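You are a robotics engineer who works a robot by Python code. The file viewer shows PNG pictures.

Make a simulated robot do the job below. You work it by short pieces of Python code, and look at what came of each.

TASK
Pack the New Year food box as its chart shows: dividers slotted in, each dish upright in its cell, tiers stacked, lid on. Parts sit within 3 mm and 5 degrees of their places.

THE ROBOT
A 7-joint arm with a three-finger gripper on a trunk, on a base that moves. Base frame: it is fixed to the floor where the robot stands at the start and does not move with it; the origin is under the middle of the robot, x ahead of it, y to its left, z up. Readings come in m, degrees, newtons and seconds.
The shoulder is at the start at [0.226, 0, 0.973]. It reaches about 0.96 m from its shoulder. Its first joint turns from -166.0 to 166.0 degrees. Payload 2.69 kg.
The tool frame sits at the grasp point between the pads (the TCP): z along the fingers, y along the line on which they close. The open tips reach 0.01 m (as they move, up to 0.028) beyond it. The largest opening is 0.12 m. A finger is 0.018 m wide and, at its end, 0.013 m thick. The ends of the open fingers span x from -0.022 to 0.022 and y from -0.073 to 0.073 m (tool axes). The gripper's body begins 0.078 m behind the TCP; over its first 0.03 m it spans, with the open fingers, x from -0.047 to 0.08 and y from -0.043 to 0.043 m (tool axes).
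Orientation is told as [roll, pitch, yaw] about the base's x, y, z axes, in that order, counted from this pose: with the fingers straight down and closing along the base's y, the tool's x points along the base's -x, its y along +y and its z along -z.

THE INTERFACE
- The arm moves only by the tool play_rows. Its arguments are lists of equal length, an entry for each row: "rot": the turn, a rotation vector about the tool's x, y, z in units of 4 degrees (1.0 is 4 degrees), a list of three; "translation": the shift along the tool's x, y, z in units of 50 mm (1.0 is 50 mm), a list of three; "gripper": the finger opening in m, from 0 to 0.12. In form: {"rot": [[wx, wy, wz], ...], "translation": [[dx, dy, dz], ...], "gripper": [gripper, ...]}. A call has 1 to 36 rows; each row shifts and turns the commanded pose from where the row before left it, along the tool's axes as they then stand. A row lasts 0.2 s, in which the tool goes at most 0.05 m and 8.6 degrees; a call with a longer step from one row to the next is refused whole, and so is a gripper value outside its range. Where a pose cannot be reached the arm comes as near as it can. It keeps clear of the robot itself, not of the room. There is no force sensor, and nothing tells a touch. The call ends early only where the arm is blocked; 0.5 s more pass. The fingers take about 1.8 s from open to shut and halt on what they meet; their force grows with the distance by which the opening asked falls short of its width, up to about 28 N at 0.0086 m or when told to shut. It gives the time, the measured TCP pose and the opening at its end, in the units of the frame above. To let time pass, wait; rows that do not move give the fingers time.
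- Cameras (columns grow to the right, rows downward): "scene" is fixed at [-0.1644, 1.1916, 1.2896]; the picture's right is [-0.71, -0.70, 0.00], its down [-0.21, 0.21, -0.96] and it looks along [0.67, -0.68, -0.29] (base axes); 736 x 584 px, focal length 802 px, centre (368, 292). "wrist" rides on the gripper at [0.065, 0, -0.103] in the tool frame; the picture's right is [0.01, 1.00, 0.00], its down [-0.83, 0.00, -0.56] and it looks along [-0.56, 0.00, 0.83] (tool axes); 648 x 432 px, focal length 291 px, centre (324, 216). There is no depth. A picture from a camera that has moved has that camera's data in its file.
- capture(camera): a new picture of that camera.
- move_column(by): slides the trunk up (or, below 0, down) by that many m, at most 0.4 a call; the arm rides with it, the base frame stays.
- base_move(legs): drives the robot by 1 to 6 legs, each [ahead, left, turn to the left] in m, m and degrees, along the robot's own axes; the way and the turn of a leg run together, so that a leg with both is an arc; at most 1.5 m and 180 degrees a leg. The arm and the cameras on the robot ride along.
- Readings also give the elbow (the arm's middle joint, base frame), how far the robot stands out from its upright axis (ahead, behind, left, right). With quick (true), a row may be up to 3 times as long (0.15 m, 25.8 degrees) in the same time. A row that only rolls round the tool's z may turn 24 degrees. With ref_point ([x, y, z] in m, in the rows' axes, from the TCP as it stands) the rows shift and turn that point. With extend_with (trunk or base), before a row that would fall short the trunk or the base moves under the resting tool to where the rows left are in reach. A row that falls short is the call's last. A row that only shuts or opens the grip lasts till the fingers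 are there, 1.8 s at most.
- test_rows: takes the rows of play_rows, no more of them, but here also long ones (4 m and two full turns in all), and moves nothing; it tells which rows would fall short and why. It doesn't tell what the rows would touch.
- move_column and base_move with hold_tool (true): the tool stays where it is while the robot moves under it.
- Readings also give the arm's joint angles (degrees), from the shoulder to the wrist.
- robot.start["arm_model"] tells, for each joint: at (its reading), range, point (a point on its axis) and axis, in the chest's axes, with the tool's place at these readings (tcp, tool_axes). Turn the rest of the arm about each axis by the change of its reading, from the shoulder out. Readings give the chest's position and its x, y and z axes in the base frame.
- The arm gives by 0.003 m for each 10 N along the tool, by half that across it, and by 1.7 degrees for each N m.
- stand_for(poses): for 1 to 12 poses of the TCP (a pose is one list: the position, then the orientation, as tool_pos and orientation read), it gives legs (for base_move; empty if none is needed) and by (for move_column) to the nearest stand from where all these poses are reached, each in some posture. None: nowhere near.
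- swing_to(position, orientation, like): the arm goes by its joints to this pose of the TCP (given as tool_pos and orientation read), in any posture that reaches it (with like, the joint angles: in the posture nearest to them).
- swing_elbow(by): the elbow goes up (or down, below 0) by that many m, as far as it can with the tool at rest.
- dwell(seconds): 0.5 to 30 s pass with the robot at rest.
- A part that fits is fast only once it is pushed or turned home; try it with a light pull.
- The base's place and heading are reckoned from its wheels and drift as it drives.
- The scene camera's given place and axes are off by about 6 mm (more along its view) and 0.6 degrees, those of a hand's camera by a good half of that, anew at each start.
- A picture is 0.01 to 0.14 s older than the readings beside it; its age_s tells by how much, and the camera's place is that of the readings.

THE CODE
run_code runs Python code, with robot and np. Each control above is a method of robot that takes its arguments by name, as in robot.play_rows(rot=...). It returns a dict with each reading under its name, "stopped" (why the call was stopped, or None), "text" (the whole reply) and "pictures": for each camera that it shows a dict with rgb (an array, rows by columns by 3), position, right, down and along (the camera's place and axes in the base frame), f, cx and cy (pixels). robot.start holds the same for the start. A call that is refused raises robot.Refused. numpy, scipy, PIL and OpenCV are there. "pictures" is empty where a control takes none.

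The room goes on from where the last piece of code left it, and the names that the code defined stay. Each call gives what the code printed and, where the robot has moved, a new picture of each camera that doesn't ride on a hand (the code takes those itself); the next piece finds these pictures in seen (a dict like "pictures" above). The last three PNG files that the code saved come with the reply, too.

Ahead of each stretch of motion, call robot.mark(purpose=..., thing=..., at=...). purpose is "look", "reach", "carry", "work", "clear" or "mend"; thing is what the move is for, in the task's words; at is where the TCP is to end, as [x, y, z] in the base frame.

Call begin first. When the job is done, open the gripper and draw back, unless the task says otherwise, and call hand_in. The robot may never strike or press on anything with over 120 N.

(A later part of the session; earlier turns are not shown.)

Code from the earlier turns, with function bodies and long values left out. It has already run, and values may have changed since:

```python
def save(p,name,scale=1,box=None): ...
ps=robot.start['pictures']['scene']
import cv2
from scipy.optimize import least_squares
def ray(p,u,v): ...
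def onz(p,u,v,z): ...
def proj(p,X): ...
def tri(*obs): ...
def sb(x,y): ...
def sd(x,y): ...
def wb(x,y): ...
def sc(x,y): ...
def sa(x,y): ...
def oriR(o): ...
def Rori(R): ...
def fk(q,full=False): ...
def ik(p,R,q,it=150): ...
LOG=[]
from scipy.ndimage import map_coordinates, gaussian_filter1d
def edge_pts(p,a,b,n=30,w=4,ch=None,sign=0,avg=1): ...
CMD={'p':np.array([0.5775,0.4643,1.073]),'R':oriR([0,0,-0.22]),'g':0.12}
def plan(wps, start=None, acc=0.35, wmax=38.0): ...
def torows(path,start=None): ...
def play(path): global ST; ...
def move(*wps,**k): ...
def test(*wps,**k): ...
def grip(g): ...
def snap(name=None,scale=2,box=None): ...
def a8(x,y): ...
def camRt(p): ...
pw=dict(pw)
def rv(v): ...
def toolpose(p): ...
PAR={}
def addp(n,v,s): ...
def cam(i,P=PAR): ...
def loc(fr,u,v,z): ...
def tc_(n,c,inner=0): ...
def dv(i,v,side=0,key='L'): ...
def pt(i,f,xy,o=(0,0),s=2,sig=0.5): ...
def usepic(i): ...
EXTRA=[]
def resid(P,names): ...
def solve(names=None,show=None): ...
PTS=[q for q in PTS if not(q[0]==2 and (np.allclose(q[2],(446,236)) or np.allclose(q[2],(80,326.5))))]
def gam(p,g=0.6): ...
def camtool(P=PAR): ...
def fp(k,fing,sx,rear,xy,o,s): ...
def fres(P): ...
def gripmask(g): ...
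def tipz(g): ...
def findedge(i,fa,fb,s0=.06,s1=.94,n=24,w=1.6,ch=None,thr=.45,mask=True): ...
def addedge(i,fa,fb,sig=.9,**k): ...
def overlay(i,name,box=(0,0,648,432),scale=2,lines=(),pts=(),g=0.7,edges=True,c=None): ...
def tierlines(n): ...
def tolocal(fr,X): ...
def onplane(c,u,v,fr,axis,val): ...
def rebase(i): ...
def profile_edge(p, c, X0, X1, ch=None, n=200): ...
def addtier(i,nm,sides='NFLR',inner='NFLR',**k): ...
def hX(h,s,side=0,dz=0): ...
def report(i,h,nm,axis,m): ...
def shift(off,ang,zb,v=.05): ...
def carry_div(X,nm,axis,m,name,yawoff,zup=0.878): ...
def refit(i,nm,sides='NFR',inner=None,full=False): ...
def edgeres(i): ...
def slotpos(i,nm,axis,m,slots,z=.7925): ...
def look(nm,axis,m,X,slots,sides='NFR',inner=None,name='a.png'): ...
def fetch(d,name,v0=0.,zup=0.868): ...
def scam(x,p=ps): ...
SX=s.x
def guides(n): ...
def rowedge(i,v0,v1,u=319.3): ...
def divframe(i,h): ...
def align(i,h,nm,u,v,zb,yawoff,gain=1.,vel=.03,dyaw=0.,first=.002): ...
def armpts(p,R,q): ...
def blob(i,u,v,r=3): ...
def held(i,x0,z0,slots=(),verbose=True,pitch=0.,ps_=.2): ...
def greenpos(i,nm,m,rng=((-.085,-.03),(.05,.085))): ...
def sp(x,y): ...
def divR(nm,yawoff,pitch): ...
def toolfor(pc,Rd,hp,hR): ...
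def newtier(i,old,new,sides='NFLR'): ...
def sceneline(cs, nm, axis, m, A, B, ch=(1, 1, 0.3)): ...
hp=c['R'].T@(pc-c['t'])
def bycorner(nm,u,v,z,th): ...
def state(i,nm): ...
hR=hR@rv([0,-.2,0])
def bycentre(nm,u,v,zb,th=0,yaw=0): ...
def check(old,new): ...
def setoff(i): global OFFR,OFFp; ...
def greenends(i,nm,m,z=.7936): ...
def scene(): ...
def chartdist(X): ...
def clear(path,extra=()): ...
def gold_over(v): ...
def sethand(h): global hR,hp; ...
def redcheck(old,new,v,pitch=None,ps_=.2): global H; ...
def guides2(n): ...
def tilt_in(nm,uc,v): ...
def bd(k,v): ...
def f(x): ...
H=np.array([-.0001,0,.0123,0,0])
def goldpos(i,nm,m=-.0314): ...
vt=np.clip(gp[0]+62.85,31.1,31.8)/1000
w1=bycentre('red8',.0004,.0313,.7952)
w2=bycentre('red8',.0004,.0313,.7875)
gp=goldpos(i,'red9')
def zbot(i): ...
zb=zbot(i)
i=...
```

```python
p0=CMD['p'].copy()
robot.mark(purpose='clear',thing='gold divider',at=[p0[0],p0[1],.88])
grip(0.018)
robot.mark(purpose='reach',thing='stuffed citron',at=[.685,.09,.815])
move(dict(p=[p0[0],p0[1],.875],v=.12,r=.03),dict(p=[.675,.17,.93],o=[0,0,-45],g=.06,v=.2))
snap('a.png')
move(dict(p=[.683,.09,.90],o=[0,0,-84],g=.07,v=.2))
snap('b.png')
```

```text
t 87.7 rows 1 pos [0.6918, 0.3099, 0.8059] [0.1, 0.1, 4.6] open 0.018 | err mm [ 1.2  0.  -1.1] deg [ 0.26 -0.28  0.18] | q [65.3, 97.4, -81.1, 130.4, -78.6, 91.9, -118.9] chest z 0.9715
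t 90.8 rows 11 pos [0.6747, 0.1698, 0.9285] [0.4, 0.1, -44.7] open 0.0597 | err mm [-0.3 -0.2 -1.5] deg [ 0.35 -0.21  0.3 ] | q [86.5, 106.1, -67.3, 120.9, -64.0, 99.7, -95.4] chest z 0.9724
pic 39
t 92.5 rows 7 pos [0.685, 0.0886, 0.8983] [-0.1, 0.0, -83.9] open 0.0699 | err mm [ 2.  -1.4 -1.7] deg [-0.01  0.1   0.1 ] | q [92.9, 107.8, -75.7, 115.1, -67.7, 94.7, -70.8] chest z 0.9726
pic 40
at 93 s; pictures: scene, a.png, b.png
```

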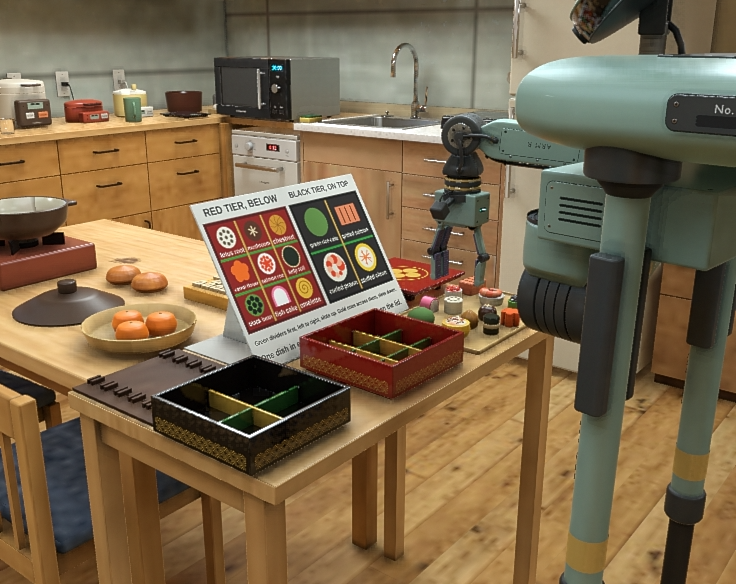

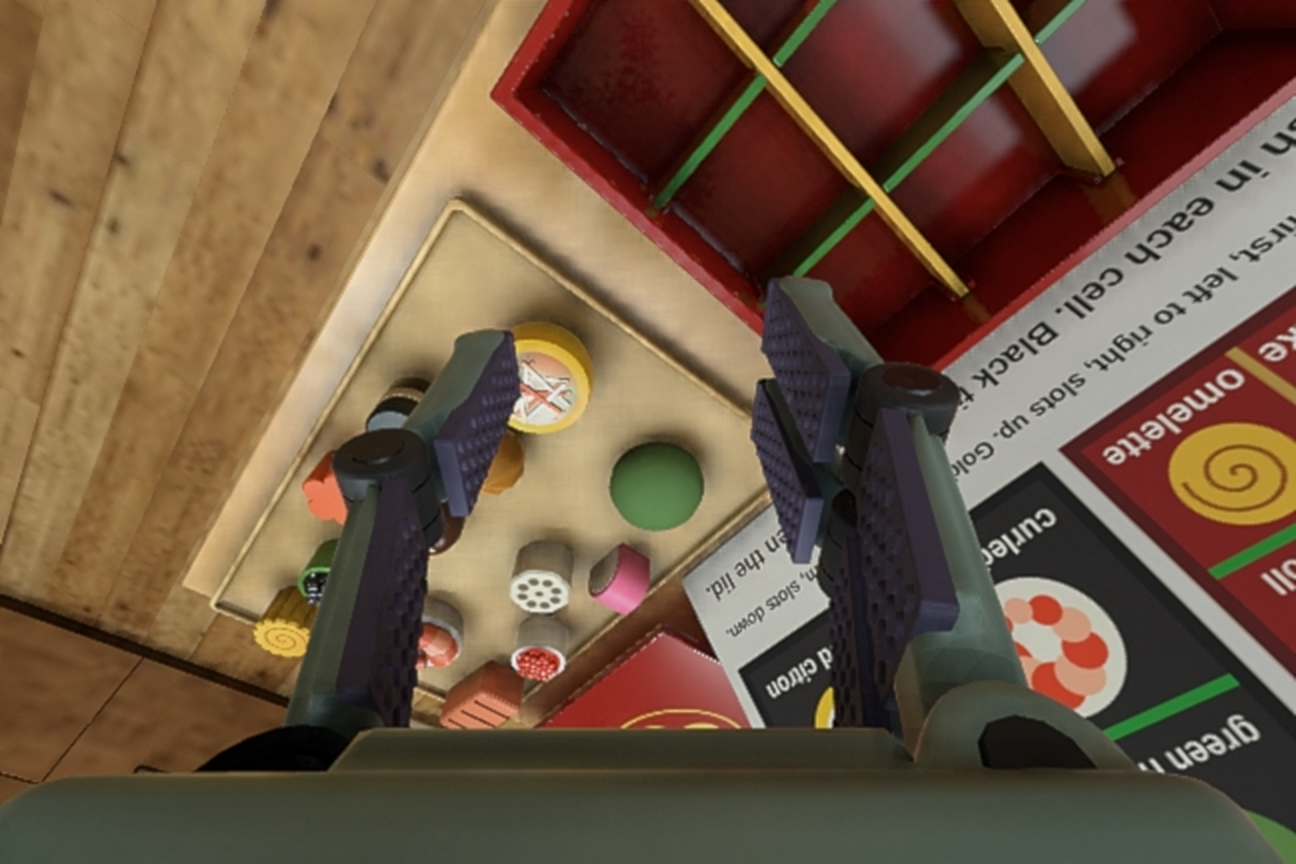

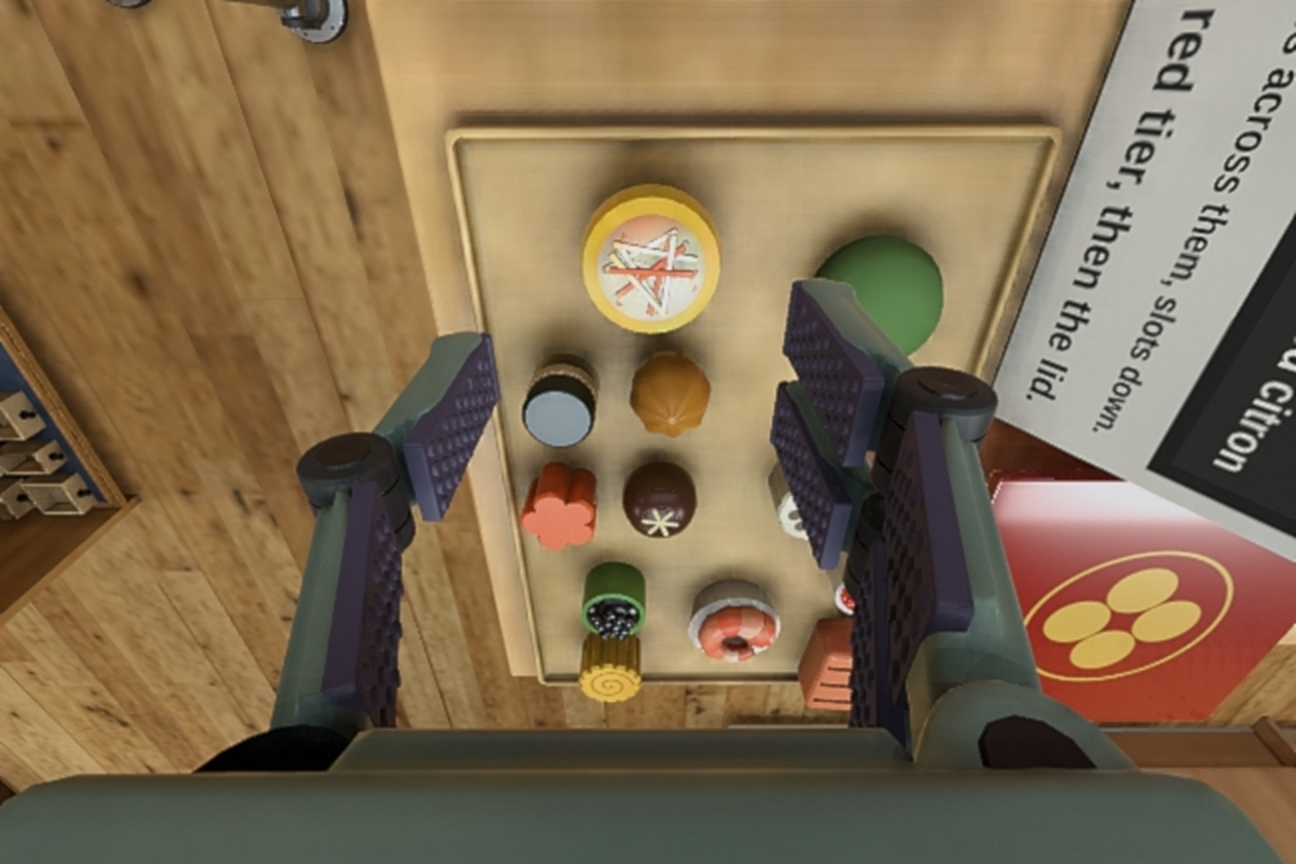

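```python
save(gam(LOG[40],.8),'a.png',6,(250,165,440,365))
save(gam(LOG[39],.8),'b.png',5,(115,150,365,370))
save(gam(pw,.8),'c.png',7,(135,185,310,310))
```

```text
at 93 s; pictures: a.png, b.png, c.png
```

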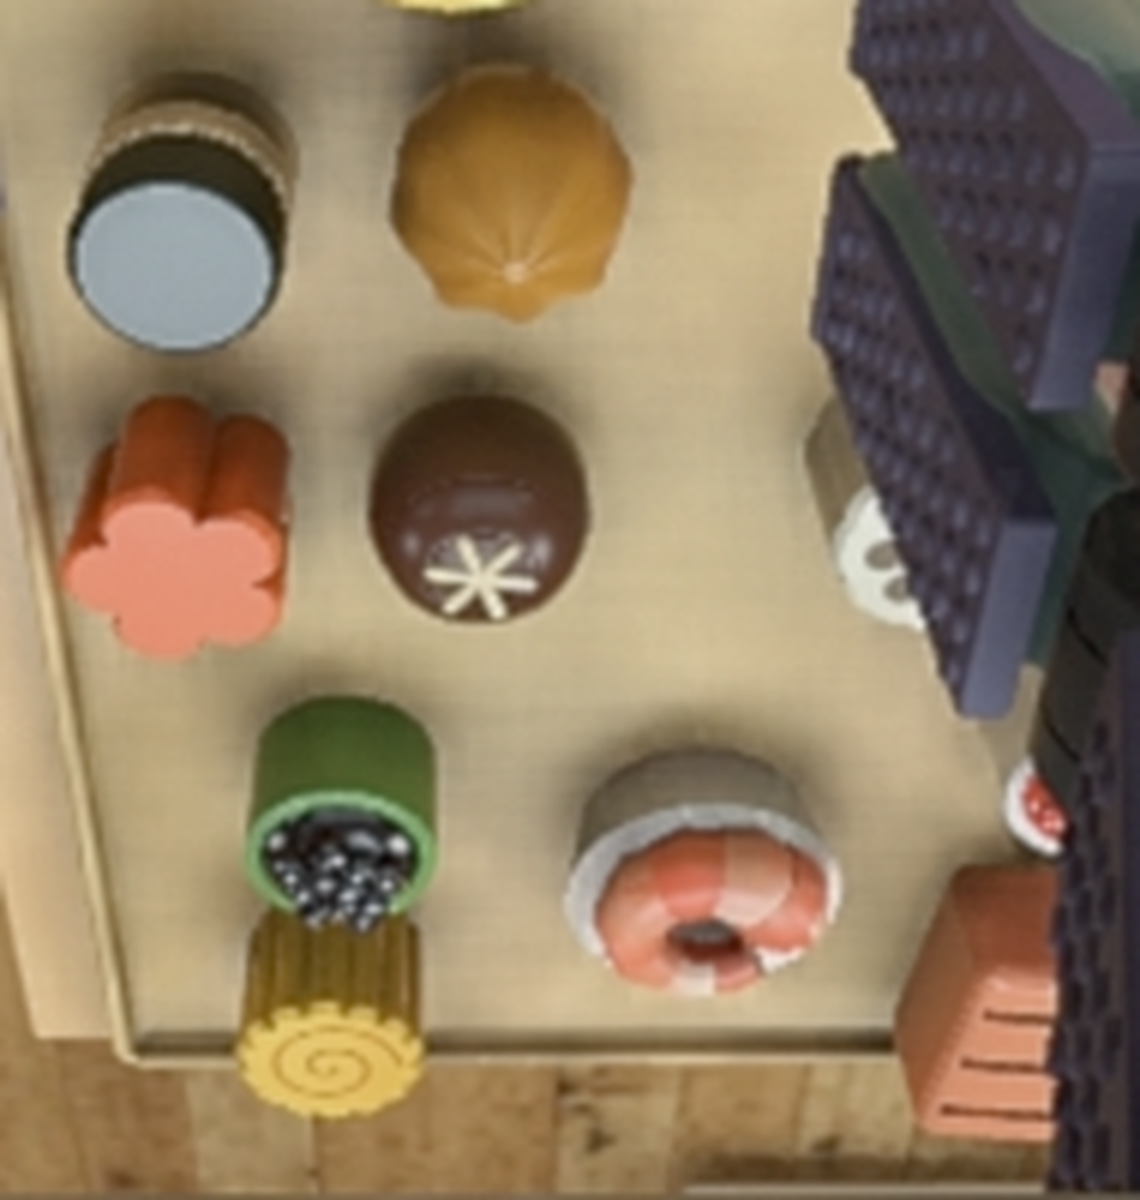

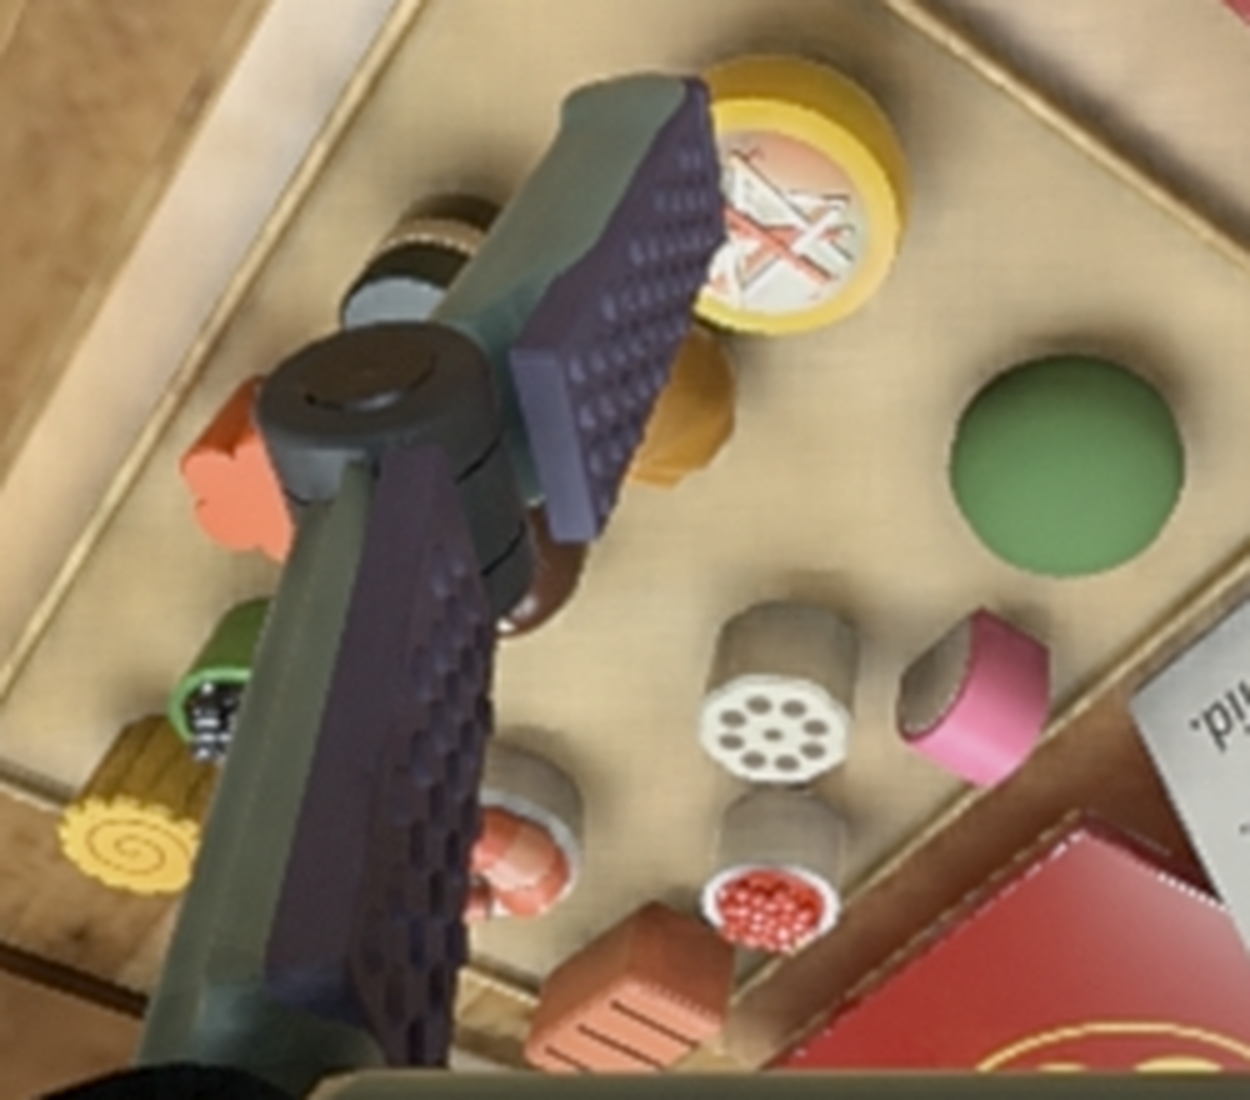

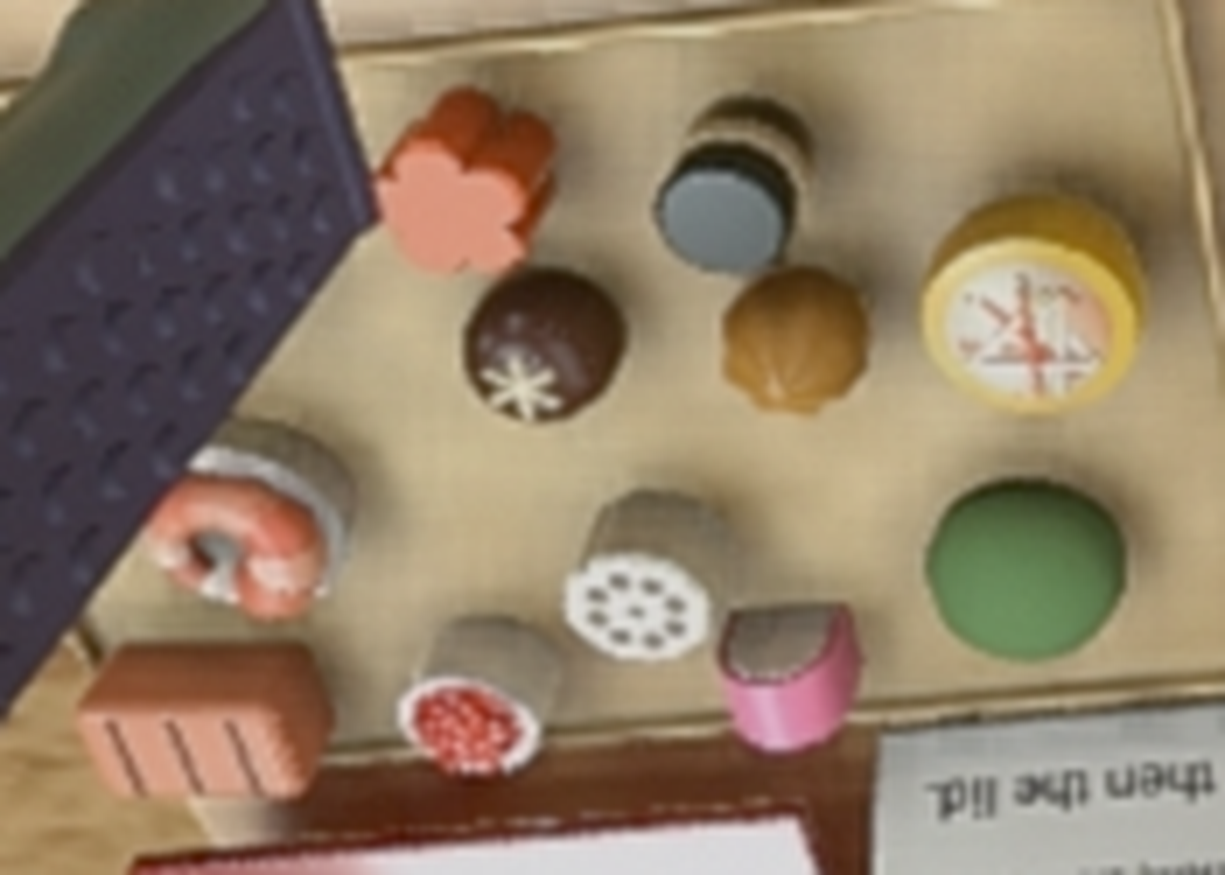

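```python
LOG.append(pw);IPW=len(LOG)-1;pw['open']=.12
addp('c%d'%IPW,np.zeros(6),[.005,.005,.0006,.1,.1,.5]);usepic(39);usepic(40)
pt(IPW,tc_('red','NR'),(1028,180),(80,150),4);pt(IPW,tc_('red','FR'),(1050,557),(80,150),4)
addtier(39,'red10','NFR','NFR',w=2,n=40,sig=1.1)
A40=((250,165),6);B39=((115,150),5);CPW=((135,185),7)
obsd={'kelp':{40:(177,265),IPW:(722,218),'s':(607,378)},'chestnut':{40:(517,272),IPW:(778,390),'s':(497,348)},'mushroom':{40:(481,578),IPW:(520,386),'s':(590,324)},
 'carrot':{40:(178,578),IPW:(452,210),'s':(702,353)},'beans':{40:(341,855),'s':(737,308)},'omelette':{40:(330,1062),39:(131,844),'s':(812,260)},
 'lotus':{39:(773,733),IPW:(636,611),'s':(417,293)},'roe':{39:(770,906),IPW:(469,722),'s':(419,246)},'citron':{40:((652-500)*3,(265-330)*3),39:(778,215),IPW:(1031,323),'s':(431,412)},
 'prawn':{40:(703,895),'s':(607,276)},'salmon':{39:(630,1040),IPW:(184,757),'s':(513,200)},'trayNL':{40:((451-500)*3,(131-330)*3),39:((457/2-115)*5,(201/2-150)*5),IPW:((80+887/4-135)*7,(150+123/4-185)*7),'s':(540,556)},
 'trayNR':{40:(128,1057),39:((214/2-115)*5,(603/2-150)*5),IPW:((80+82/4-135)*7,(150+210/4-185)*7),'s':(952,319)},'trayFL':{40:((1057-500)*3,(131-330)*3),IPW:((80+950/4-135)*7,(150+527/4-185)*7)}}
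CR={40:A40,39:B39,IPW:CPW};cs0=scam(SX)
def px(k,xy): return np.array([370,240])+np.array(xy)/5 if k=='s' else np.array(CR[k][0])+np.array(xy)/CR[k][1]
SOBS=[]
for n,o in obsd.items():
    X0,e=tri(*[((cs0 if k=='s' else cam(k)),*px(k,xy)) for k,xy in o.items()]);addp('T'+n,X0,.02)
    for k,xy in o.items():
        if k=='s': SOBS.append(('T'+n,px(k,xy)))
        else: PTS.append((k,(lambda P,n=n:P['T'+n]),px(k,xy),.5))
addp('sdx',[0,0],1.5)
EXTRA.append(lambda P:np.concatenate([(proj(cs0,P[n])+P['sdx']-u)/.6 for n,u in SOBS]))
solve(['c39','c40','c%d'%IPW,'sdx']+['T'+n for n in obsd])
```

```text
rms 0.47
c39 [-0.0003 -0.0002  0.0004 -0.0744  0.0109  0.0084] +- [0.0002 0.0002 0.0003 0.0675 0.0722 0.06  ]
c40 [ 0.0001 -0.     -0.0002  0.0096 -0.0125 -0.04  ] +- [0.0003 0.0003 0.0004 0.0715 0.0771 0.0759]
c41 [-0.001  -0.0052 -0.0001  0.0415 -0.0024 -0.0331] +- [0.0011 0.001  0.0006 0.0961 0.0917 0.172 ]
sdx [ 0.2403 -0.8645] +- [0.2847 0.4093]
Tkelp [0.657  0.0221 0.7949] +- [0.0005 0.0009 0.0013]
Tchestnut [0.7038 0.0278 0.7975] +- [0.0006 0.001  0.0014]
Tmushroom [ 0.7064 -0.0345  0.7915] +- [0.0007 0.0013 0.0014]
Tcarrot [ 0.658  -0.0406  0.7899] +- [0.0005 0.0012 0.0013]
Tbeans [ 0.6896 -0.112   0.7844] +- [0.0007 0.0023 0.0018]
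Tomelette [ 0.6912 -0.1675  0.7911] +- [0.0008 0.0027 0.0017]
Tlotus [ 0.7806 -0.0209  0.7908] +- [0.0013 0.0016 0.0017]
Troe [ 0.8235 -0.0746  0.7899] +- [0.0017 0.0021 0.0019]
Tcitron [0.6888 0.089  0.7906] +- [0.0005 0.0006 0.0013]
Tprawn [ 0.7611 -0.123   0.7791] +- [0.0013 0.0029 0.0022]
Tsalmon [ 0.8368 -0.1554  0.7887] +- [0.0018 0.0026 0.0019]
TtrayNL [0.6118 0.1215 0.7645] +- [0.0004 0.0004 0.0012]
TtrayNR [ 0.6481 -0.2066  0.7664] +- [0.0006 0.0019 0.0014]
TtrayFL [0.8265 0.1454 0.7711] +- [0.0029 0.0005 0.0041]
at 93 s; pictures: none, as the robot has not moved
```

```python
def rad(c,u,C):  # distance of the ray through u from the vertical axis at C, and the height there
    o,d=ray(c,*u);t=(C[:2]-o[:2])@d[:2]/(d[:2]@d[:2]);X=o+d*t;return round(float(np.linalg.norm(X[:2]-C[:2]))*1000,1),round(float(X[2]),4)
def rtop(c,us,C): return [round(float(np.linalg.norm(onz(c,*u,C[2])[:2]-C[:2]))*1000,1) for u in us]
c40,c39,cp=cam(40),cam(39),cam(IPW)
T={n:PAR['T'+n] for n in obsd}
print('kelp',rtop(c40,[px(40,u) for u in[(68,258),(283,262),(180,353)]],T['kelp']))
print('carrot',rtop(c40,[px(40,u) for u in[(63,573),(147,503),(275,530),(272,632),(160,660)]],T['carrot']))
print('beans',rtop(c40,[px(40,u) for u in[(247,855),(436,855),(342,792)]],T['beans']))
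print('omelette',rtop(c40,[px(40,u) for u in[(237,1060),(426,1058),(330,1003),(330,1120)]],T['omelette']))
print('prawn',rtop(c40,[px(40,u) for u in[(566,900),(842,890),(703,803)]],T['prawn']))
print('lotus',rtop(c39,[px(39,u) for u in[(700,730),(850,730),(773,675),(773,783)]],T['lotus']))
print('roe',rtop(c39,[px(39,u) for u in[(701,906),(839,906),(770,866)]],T['roe']))
print('citron',rtop(c40,[np.array(u)/2 for u in[(583,264),(720,264),(652,197),(652,333)]],T['citron']))
print('chestnut',[rad(c40,px(40,u),T['chestnut']) for u in[(390,200),(632,185)]],'mushroom',[rad(c40,px(40,u),T['mushroom']) for u in[(369,508),(591,505)]])
def zb(c,u,C,r):
    o,d=ray(c,*u);t=(C[:2]-o[:2])@d[:2]/(d[:2]@d[:2]);X=o+d*t;h=np.sqrt(max(r*r-np.sum((X[:2]-C[:2])**2),0));return round(float((o+d*(t-h/np.linalg.norm(d[:2])))[2]),4)
print('base z',zb(c40,px(40,(200,72)),T['kelp'],.0137),zb(c40,px(40,(346,696)),T['beans'],.0157),zb(c39,px(39,(785,602)),T['lotus'],.016),zb(c39,px(39,(782,790)),T['roe'],.015))
gc=tri((c39,*px(39,(1067,464))),(cp,*px(IPW,(1026,568))),(cam(28),199/2,460/2));print('green',gc,rad(c39,px(39,(950,464)),gc[0]),rad(c39,px(39,(1185,464)),gc[0]))
print('fish',tri((c39,*px(39,(982,609))),(cp,*px(IPW,(851,604)))),onz(cp,*px(IPW,(733,608)),.7635),onz(cp,*px(IPW,(851,604)),.7635),onz(c39,*px(39,(1049,655)),.7635))
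print('salmon',[onz(cp,*px(IPW,u),.7887) for u in[(80,715),(262,713),(292,797),(108,797)]],[onz(cp,*px(IPW,u),.7635) for u in[(112,645),(308,643)]])
save(ps,'a.png',10,(400,270,545,345))
save(gam(LOG[28],.8),'b.png',5,(0,50,160,300))
```

```text
kelp [15.0, 14.8, 14.9]
carrot [18.4, 15.8, 18.9, 19.0, 19.1]
beans [17.7, 17.7, 17.2]
omelette [18.1, 20.0, 19.9, 19.5]
prawn [26.8, 27.1, 26.6]
lotus [17.6, 18.6, 20.2, 18.1]
roe [18.4, 18.5, 16.4]
citron [25.3, 24.5, 23.3, 26.7]
chestnut [(17.9, 0.7797), (17.6, 0.7805)] mushroom [(18.5, 0.7752), (18.8, 0.7762)]
base z 0.7621 0.7593 0.7624 0.7643
green (array([0.7794, 0.0785, 0.7764]), [0.0008, 0.0006, 0.0007]) (25.4, 0.7784) (26.8, 0.7815)
fish (array([0.8036, 0.0267, 0.7658]), [0.0004, 0.0004]) [ 0.8068 -0.0065  0.7635] [0.8054 0.0263 0.7635] [0.8292 0.0252 0.7635]
salmon [array([ 0.8213, -0.1789,  0.7887]), array([ 0.8207, -0.1297,  0.7887]), array([ 0.8542, -0.1309,  0.7887]), array([ 0.854 , -0.182 ,  0.7887])] [array([ 0.8205, -0.1823,  0.7635]), array([ 0.8199, -0.1274,  0.7635])]
at 93 s; pictures: a.png, b.png
```

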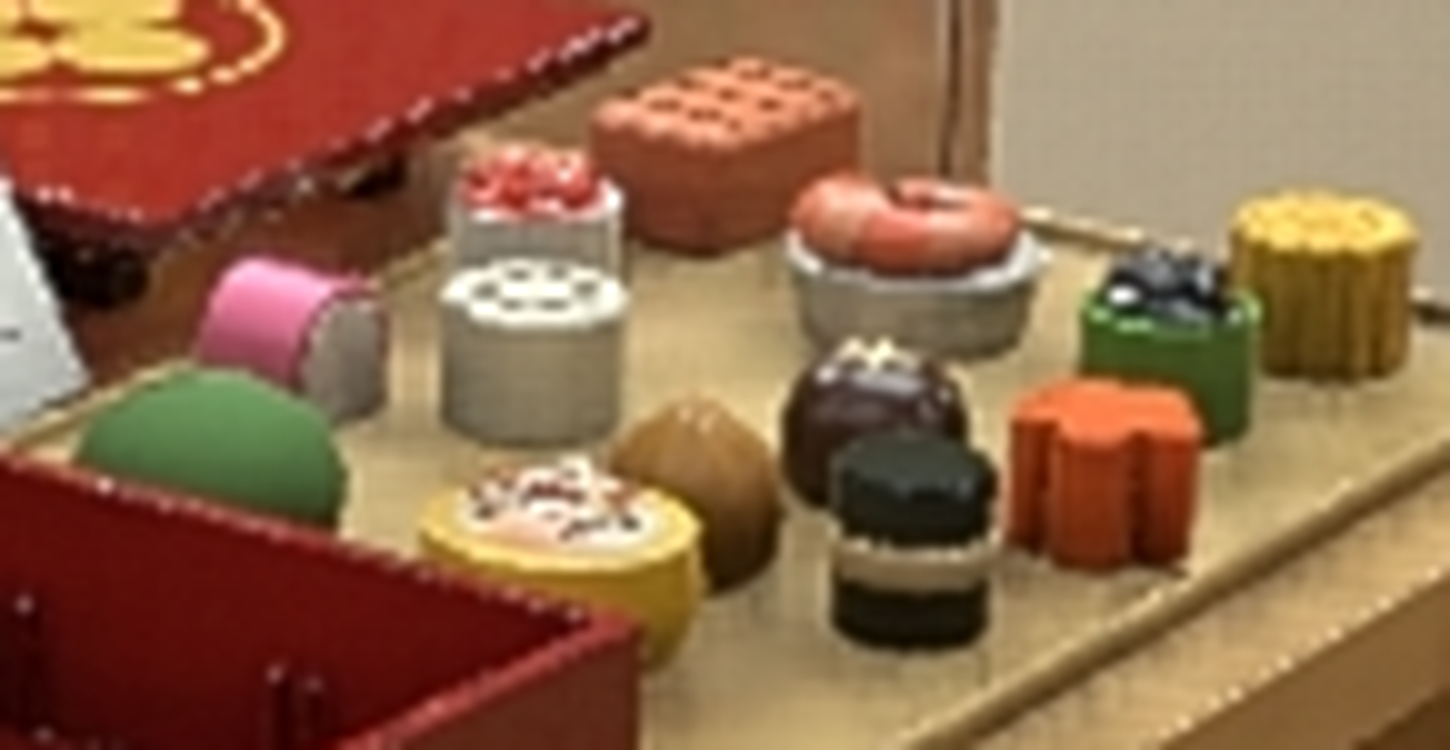

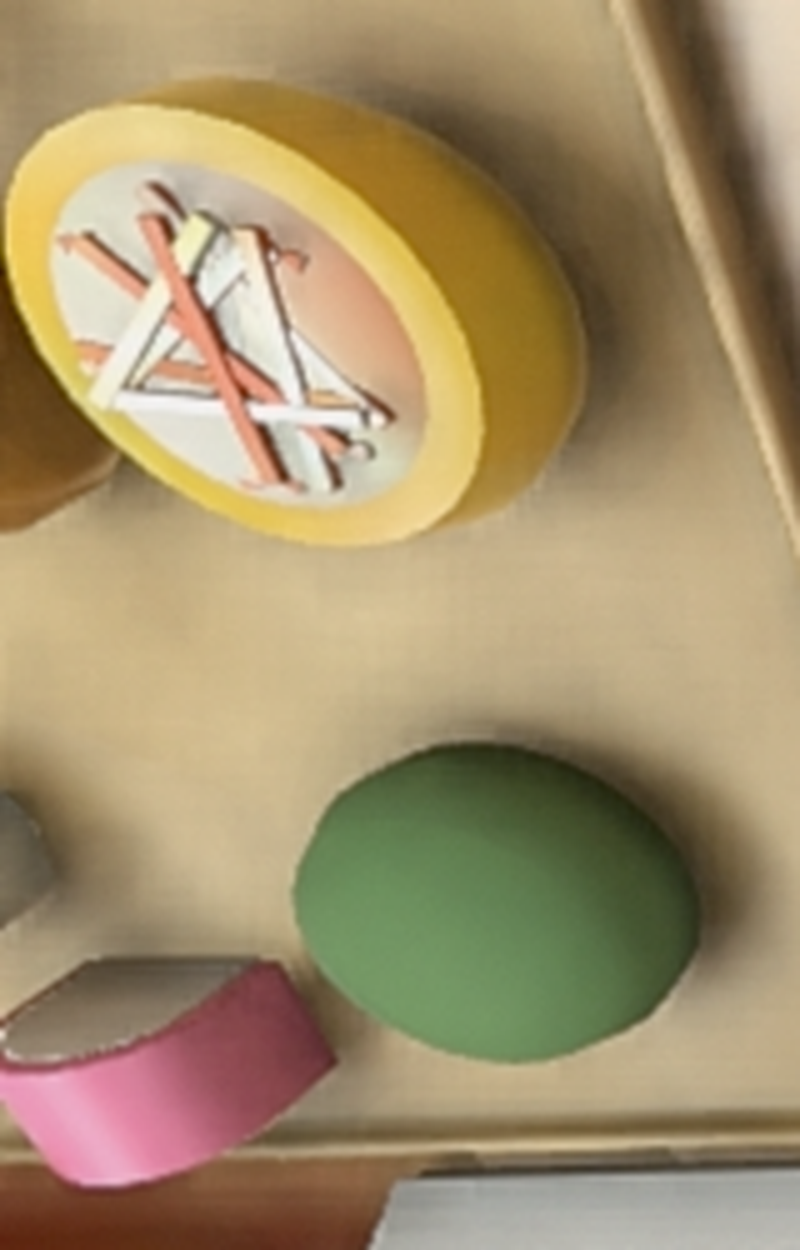

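```python
ct=camtool()
for u in[(285,238),(280,275),(240,365),(195,450),(60,540),(335,225)]:
    o,d=ray(ct,210+u[0]/5,120+u[1]/5);X=o+d*(.008-o[0])/d[0];print(round(-X[1]*1000-11.8,1),round(27.9-X[2]*1000,1),end=' | ')
print()
for u in[(815,100),(828,150),(895,297)]:
    o,d=ray(ct,210+u[0]/5,120+u[1]/5);X=o+d*(.021-o[0])/d[0];print(round(X[1]*1000-11.8,1),round(27.9-X[2]*1000,1),end=' | ')
print()
for u in[(520,125),(480,200),(300,365),(70,590)]:
    o,d=ray(ct,80+u[0]/8,170+u[1]/8);X=o+d*(.008-o[0])/d[0];print(round(-X[1]*1000-59.9,1),round(10-X[2]*1000,1),end=' | ')
print()
RED=np.array([.6936,.2778,4.35])
for nm,(u,v,ps_) in dict(FR=(1,-1,45),FL=(1,1,-225),NL=(-1,1,-135),NR=(-1,-1,-45),FM=(1,0,0)).items():
    g=loc(RED,u*.0625,v*.0625,.822);pts,q,e=armpts(g,oriR([0,0,RED[2]+ps_]),[70,100,-80,125,-77,92,-130-ps_]);print(nm,q.round(0),round(e,4),pts[3])
g=loc(RED,.0625,-.0625,.822)
test(dict(p=g+[0,0,.06],o=[0,0,-20]),dict(p=g+[0,0,.05],o=[0,0,49.3]),dict(p=g))
```

```text
13.2 1.2 | 12.3 9.4 | 12.9 26.3 | 13.8 39.3 | 20.6 50.7 | 8.8 -1.9 | 
13.1 -0.5 | 12.3 12.3 | 12.7 40.2 | 
13.9 2.0 | 11.8 10.1 | 12.0 25.1 | 11.7 41.1 | 
FR [  67.   86.  -74.  115.  -87.  106. -172.] 0.0504 [ 0.5021 -0.0121  0.9577]
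FL [ 55. 102. -84. 118. -76.  90. 104.] 0.0 [0.5603 0.0378 1.0518]
NL [ 67. 102. -77. 141. -73.  89.  25.] 0.0 [ 0.4994 -0.0032  1.0548]
NR [ 88. 101. -78. 137. -74.  90. -89.] 0.0 [ 0.3797 -0.0443  1.0467]
FM [  63.  101.  -83.  118.  -77.   91. -129.] 0.0 [0.5216 0.0073 1.0444]
22 would fall short: row 19, 20 (row 19: joint 6, 7 at its end (1 is at the shoulder); short by 0.003 m and 7.0 degrees; another posture of the arm reaches the last pose; with extend_with the robot looks for a place from which the rows are in reach)
at 93 s; pictures: scene
```

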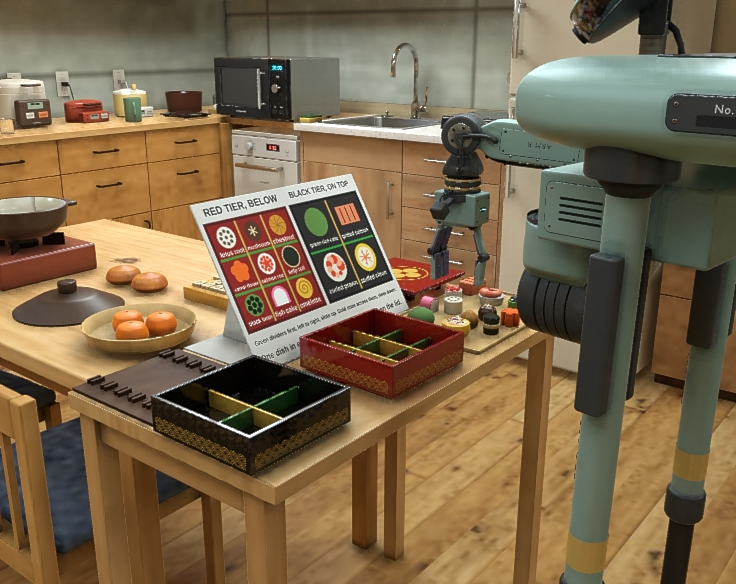

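```python
ZT=.7625;ZF=.7696;ZD=.7936
DISH={'citron':dict(c=T['citron'][:2].copy(),r=.025,zr=.7906),'green':dict(c=np.array([.7794,.0785]),r=.026,zr=.775),'kelp':dict(c=T['kelp'][:2].copy(),r=.015,zr=.7949),
 'chestnut':dict(c=T['chestnut'][:2].copy(),r=.0178,zr=.779),'mushroom':dict(c=T['mushroom'][:2].copy(),r=.0186,zr=.7755),'carrot':dict(c=T['carrot'][:2].copy(),r=.019,zr=.7899),
 'beans':dict(c=T['beans'][:2].copy(),r=.0177,zr=.7844),'omelette':dict(c=T['omelette'][:2].copy(),r=.019,zr=.7911),'lotus':dict(c=T['lotus'][:2].copy(),r=.018,zr=.7908),
 'roe':dict(c=T['roe'][:2].copy(),r=.0184,zr=.7885),'prawn':dict(c=T['prawn'][:2].copy(),r=.027,zr=.7791),'salmon':dict(c=np.array([.8372,-.155]),r=.017,zr=.7887),'fish':dict(c=np.array([.8178,.0103]),r=.0115,zr=.78)}
def ring(c,r,z,n=36): 
    a=np.linspace(0,2*np.pi,n+1);Q=np.stack([c[0]+r*np.cos(a),c[1]+r*np.sin(a),np.full(n+1,z)],1);return list(zip(Q[:-1],Q[1:]))
def fitring(i,c0,r,z,w=.004,fitr=True,arc=None,cm=None):
    c=cm or cam(i);im=np.asarray(LOG[i]['rgb']).astype(float);mk=gripmask(LOG[i]['open']);mk=cv2.erode(mk,np.ones((5,5),np.uint8));x=np.array([c0[0],c0[1],r])
    for ww in(w,w/2,.001):
        Q=[]
        for a in np.linspace(0,2*np.pi,72,endpoint=False):
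            e=np.array([np.cos(a),np.sin(a),0]);C=np.array([x[0],x[1],z]);u=proj(c,C+e*x[2])
            if not(3<u[0]<645 and 3<u[1]<360) or mk[int(u[1]),int(u[0])]: continue
            rr=np.linspace(x[2]-ww-.001,x[2]+ww+.001,80);U=proj(c,C+e*rr[:,None]);Lp=np.linalg.norm(U[-1]-U[0])
            pr=np.stack([map_coordinates(im[...,j],[U[:,1]-.5,U[:,0]-.5],order=1,mode='nearest') for j in range(3)],1)
            m=np.linalg.norm(gaussian_filter1d(pr,.6*80/Lp,axis=0,order=1,mode='nearest'),axis=1)*(np.abs(rr-x[2])<ww);Q.append((C+e*rr[np.argmax(m)])[:2])
        Q=np.array(Q)
        s=least_squares(lambda y:np.r_[(np.linalg.norm(Q-y[:2],axis=1)-y[2])/.0003,(y[2]-r)/(.0005 if fitr else .00005)],x,loss='cauchy',x_scale=.001);x=s.x
    print('ring',x.round(4),'inliers',int((np.abs(s.fun)<1.3).sum()),'of',len(Q));return x
def descend(name,xy,yaw,tip,gopen,gw,label,via=(),zup=.875,rise=True,v=.22):
    g=np.array([xy[0],xy[1],tip+tipz(gw)]);p0=CMD['p'].copy()
    robot.mark(purpose='reach',thing=label,at=g.tolist())
    wp=([dict(p=[p0[0],p0[1],zup],v=.12,r=.025)] if rise else [])+list(via)+[dict(p=[g[0],g[1],zup if rise else g[2]+.05],o=[0,0,yaw],g=gopen,v=v,r=.025),dict(p=g+[0,0,.02],v=.1,r=.005),dict(p=g-BIAS,v=.06)]
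    move(*wp);snap();i=len(LOG)-1;usepic(i);return i
BIAS=np.array([.0007,-.0008,-.0009])
def intool(i,X): c=cam(i);return c['R'].T@(np.array(X)-c['t'])
def showdish(i,name,x=None,nm='a.png'):
    D=DISH[name];x=x if x is not None else [D['c'][0],D['c'][1],D['r']]
    print(name,'in tool mm',(intool(i,[x[0],x[1],ZT])*1000).round(1),'tip above tray',round((cam(i)['t'][2]-tipz(2*D['r'])-ZT)*1000,1))
    overlay(i,nm,lines=ring(x,x[2],D['zr'])+sum([ring(d['c'],d['r'],d['zr']) for n,d in DISH.items() if n!=name and not d.get('done')],[]),g=.85)
i=descend('citron',DISH['citron']['c'],-84,.775,.066,.05,'stuffed citron',rise=False)
x=fitring(i,DISH['citron']['c'],.025,.7906);showdish(i,'citron',x)
```

```text
t 94.3 rows 7 pos [0.6899, 0.089, 0.8034] [-0.1, 0.0, -83.8] open 0.0663 | err mm [ 1.8 -0.8  0. ] deg [-0.01  0.1   0.2 ] | q [91.8, 101.5, -86.4, 119.3, -78.1, 87.5, -68.6] chest z 0.9726
pic 42
ring [0.6889 0.0861 0.0253] inliers 71 of 72
citron in tool mm [-2.7 -1.3 40.4] tip above tray 12.9
at 94 s; pictures: scene, a.png
```

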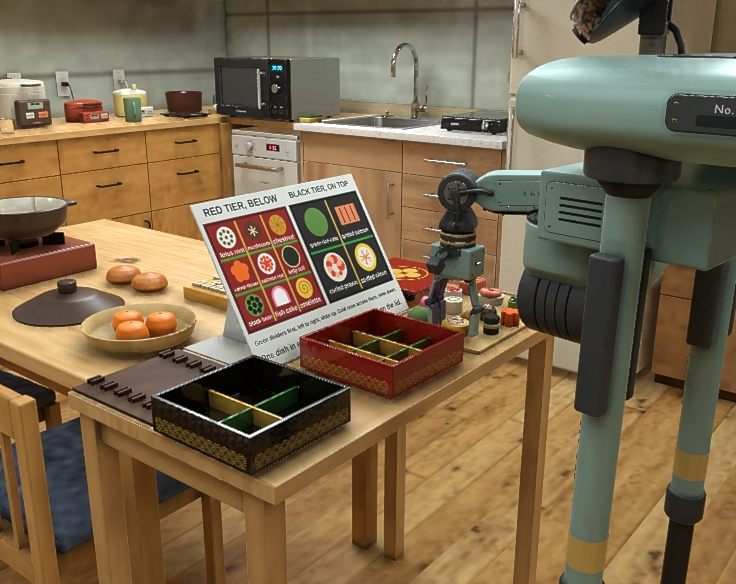

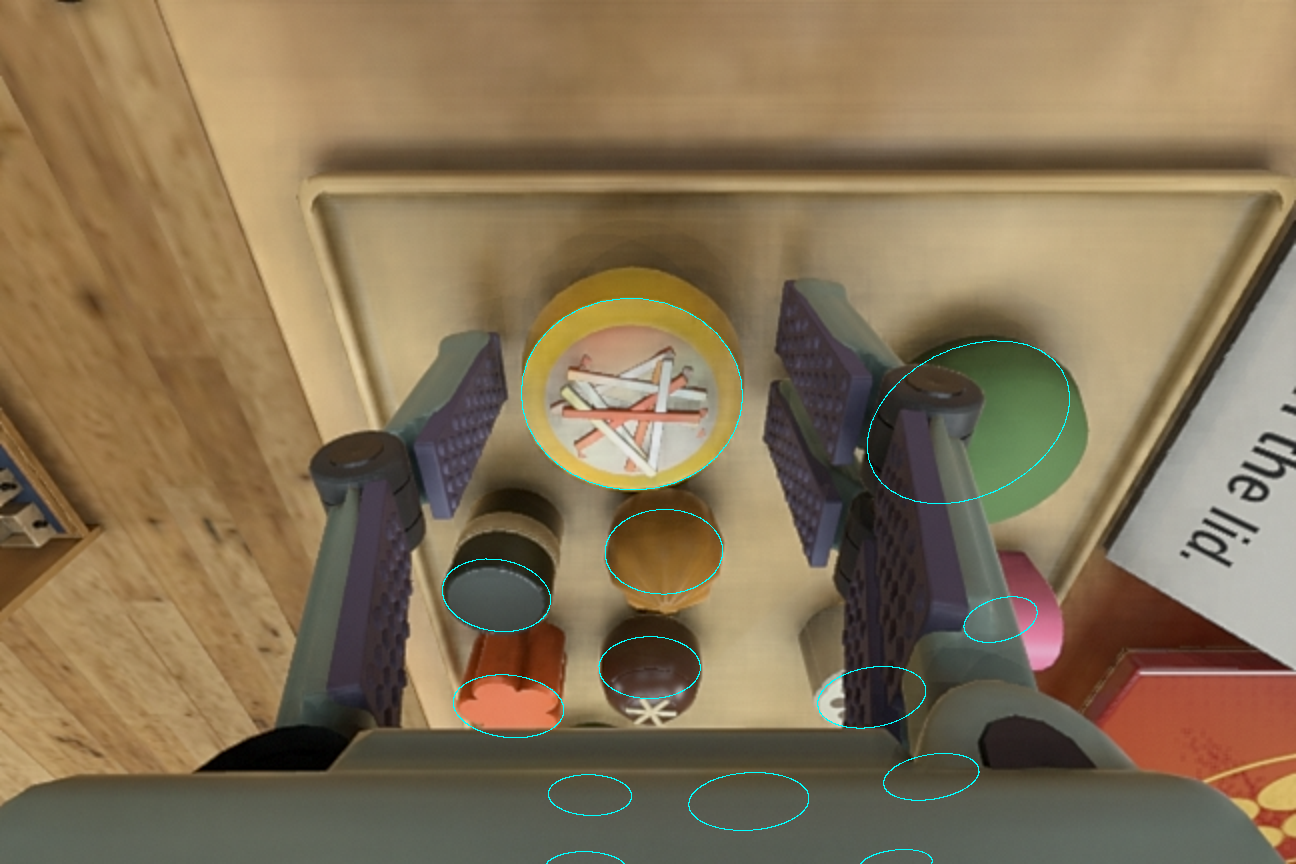

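```python
x40=fitring(40,DISH['citron']['c'],.025,.7906)
X,e=tri((cam(40),*proj(cam(40),[x40[0],x40[1],.7906])),(cam(42),*proj(cam(42),[x[0],x[1],.7906])));print(X,e)
cs=scene();overlay(None,'b.png',box=(140,295,480,480),scale=4,c=cs,edges=False,lines=tierlines('blk8')+tierlines('red10'),g=.8)
BLK=np.array([.6672,.5703,5.75])
def fitheld(i,x0,r,zt_,fitr=False):
    # a ring in the tool frame, at tool height zt_
    ct=camtool();ct['rgb']=LOG[i]['rgb'];return fitring(i,x0,r,zt_,fitr=fitr,cm=ct)
def carry(label,fr,u,v,yaw,off,zhover,zend,zup=.885,via=()):
    R=oriR([0,0,fr[2]+yaw]);tg=loc(fr,u,v,0)-R@[off[0],off[1],0];tg[2]=zhover;p0=CMD['p'].copy()
    robot.mark(purpose='carry',thing=label,at=[tg[0],tg[1],zend])
    move(dict(p=[p0[0],p0[1],zup],v=.1,r=.03),*via,dict(p=[tg[0],tg[1],zup],R=R,v=.2,r=.025),dict(p=tg-BIAS,v=.07))
    snap();i=len(LOG)-1;usepic(i);return i
GZ=cam(42)['t'][2]-ZT;ZR=cam(42)['t'][2]-X[2];print(GZ,ZR)
grip(.0465)
i=carry('stuffed citron',BLK,-.0468,-.0468,-90,(-.001,0),.8176+.006+GZ,ZF+GZ)
overlay(i,'a.png',lines=tierlines('blk8'),g=.6)
```

```text
ring [0.6885 0.0872 0.025 ] inliers 73 of 72
[0.6885 0.0883 0.7943] [0.0002, 0.0002]
0.04039808515666332 0.00863701618204138
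t 95.1 rows 1 pos [0.6897, 0.089, 0.8037] [-0.1, 0.0, -83.8] open 0.0513 | err mm [ 1.6 -0.8  0.3] deg [-0.01  0.1   0.2 ] | q [91.8, 101.6, -86.4, 119.4, -78.1, 87.5, -68.6] chest z 0.9726
t 99.1 rows 18 pos [0.6237, 0.5203, 0.8645] [0.0, -0.1, -83.8] open 0.0513 | err mm [-0.8 -0.5 -0.4] deg [-0.1  -0.01  0.45] | q [31.4, 108.7, -77.2, 127.3, -67.5, 88.3, 1.4] chest z 0.9729
pic 43
at 99 s; pictures: scene, b.png, a.png
```

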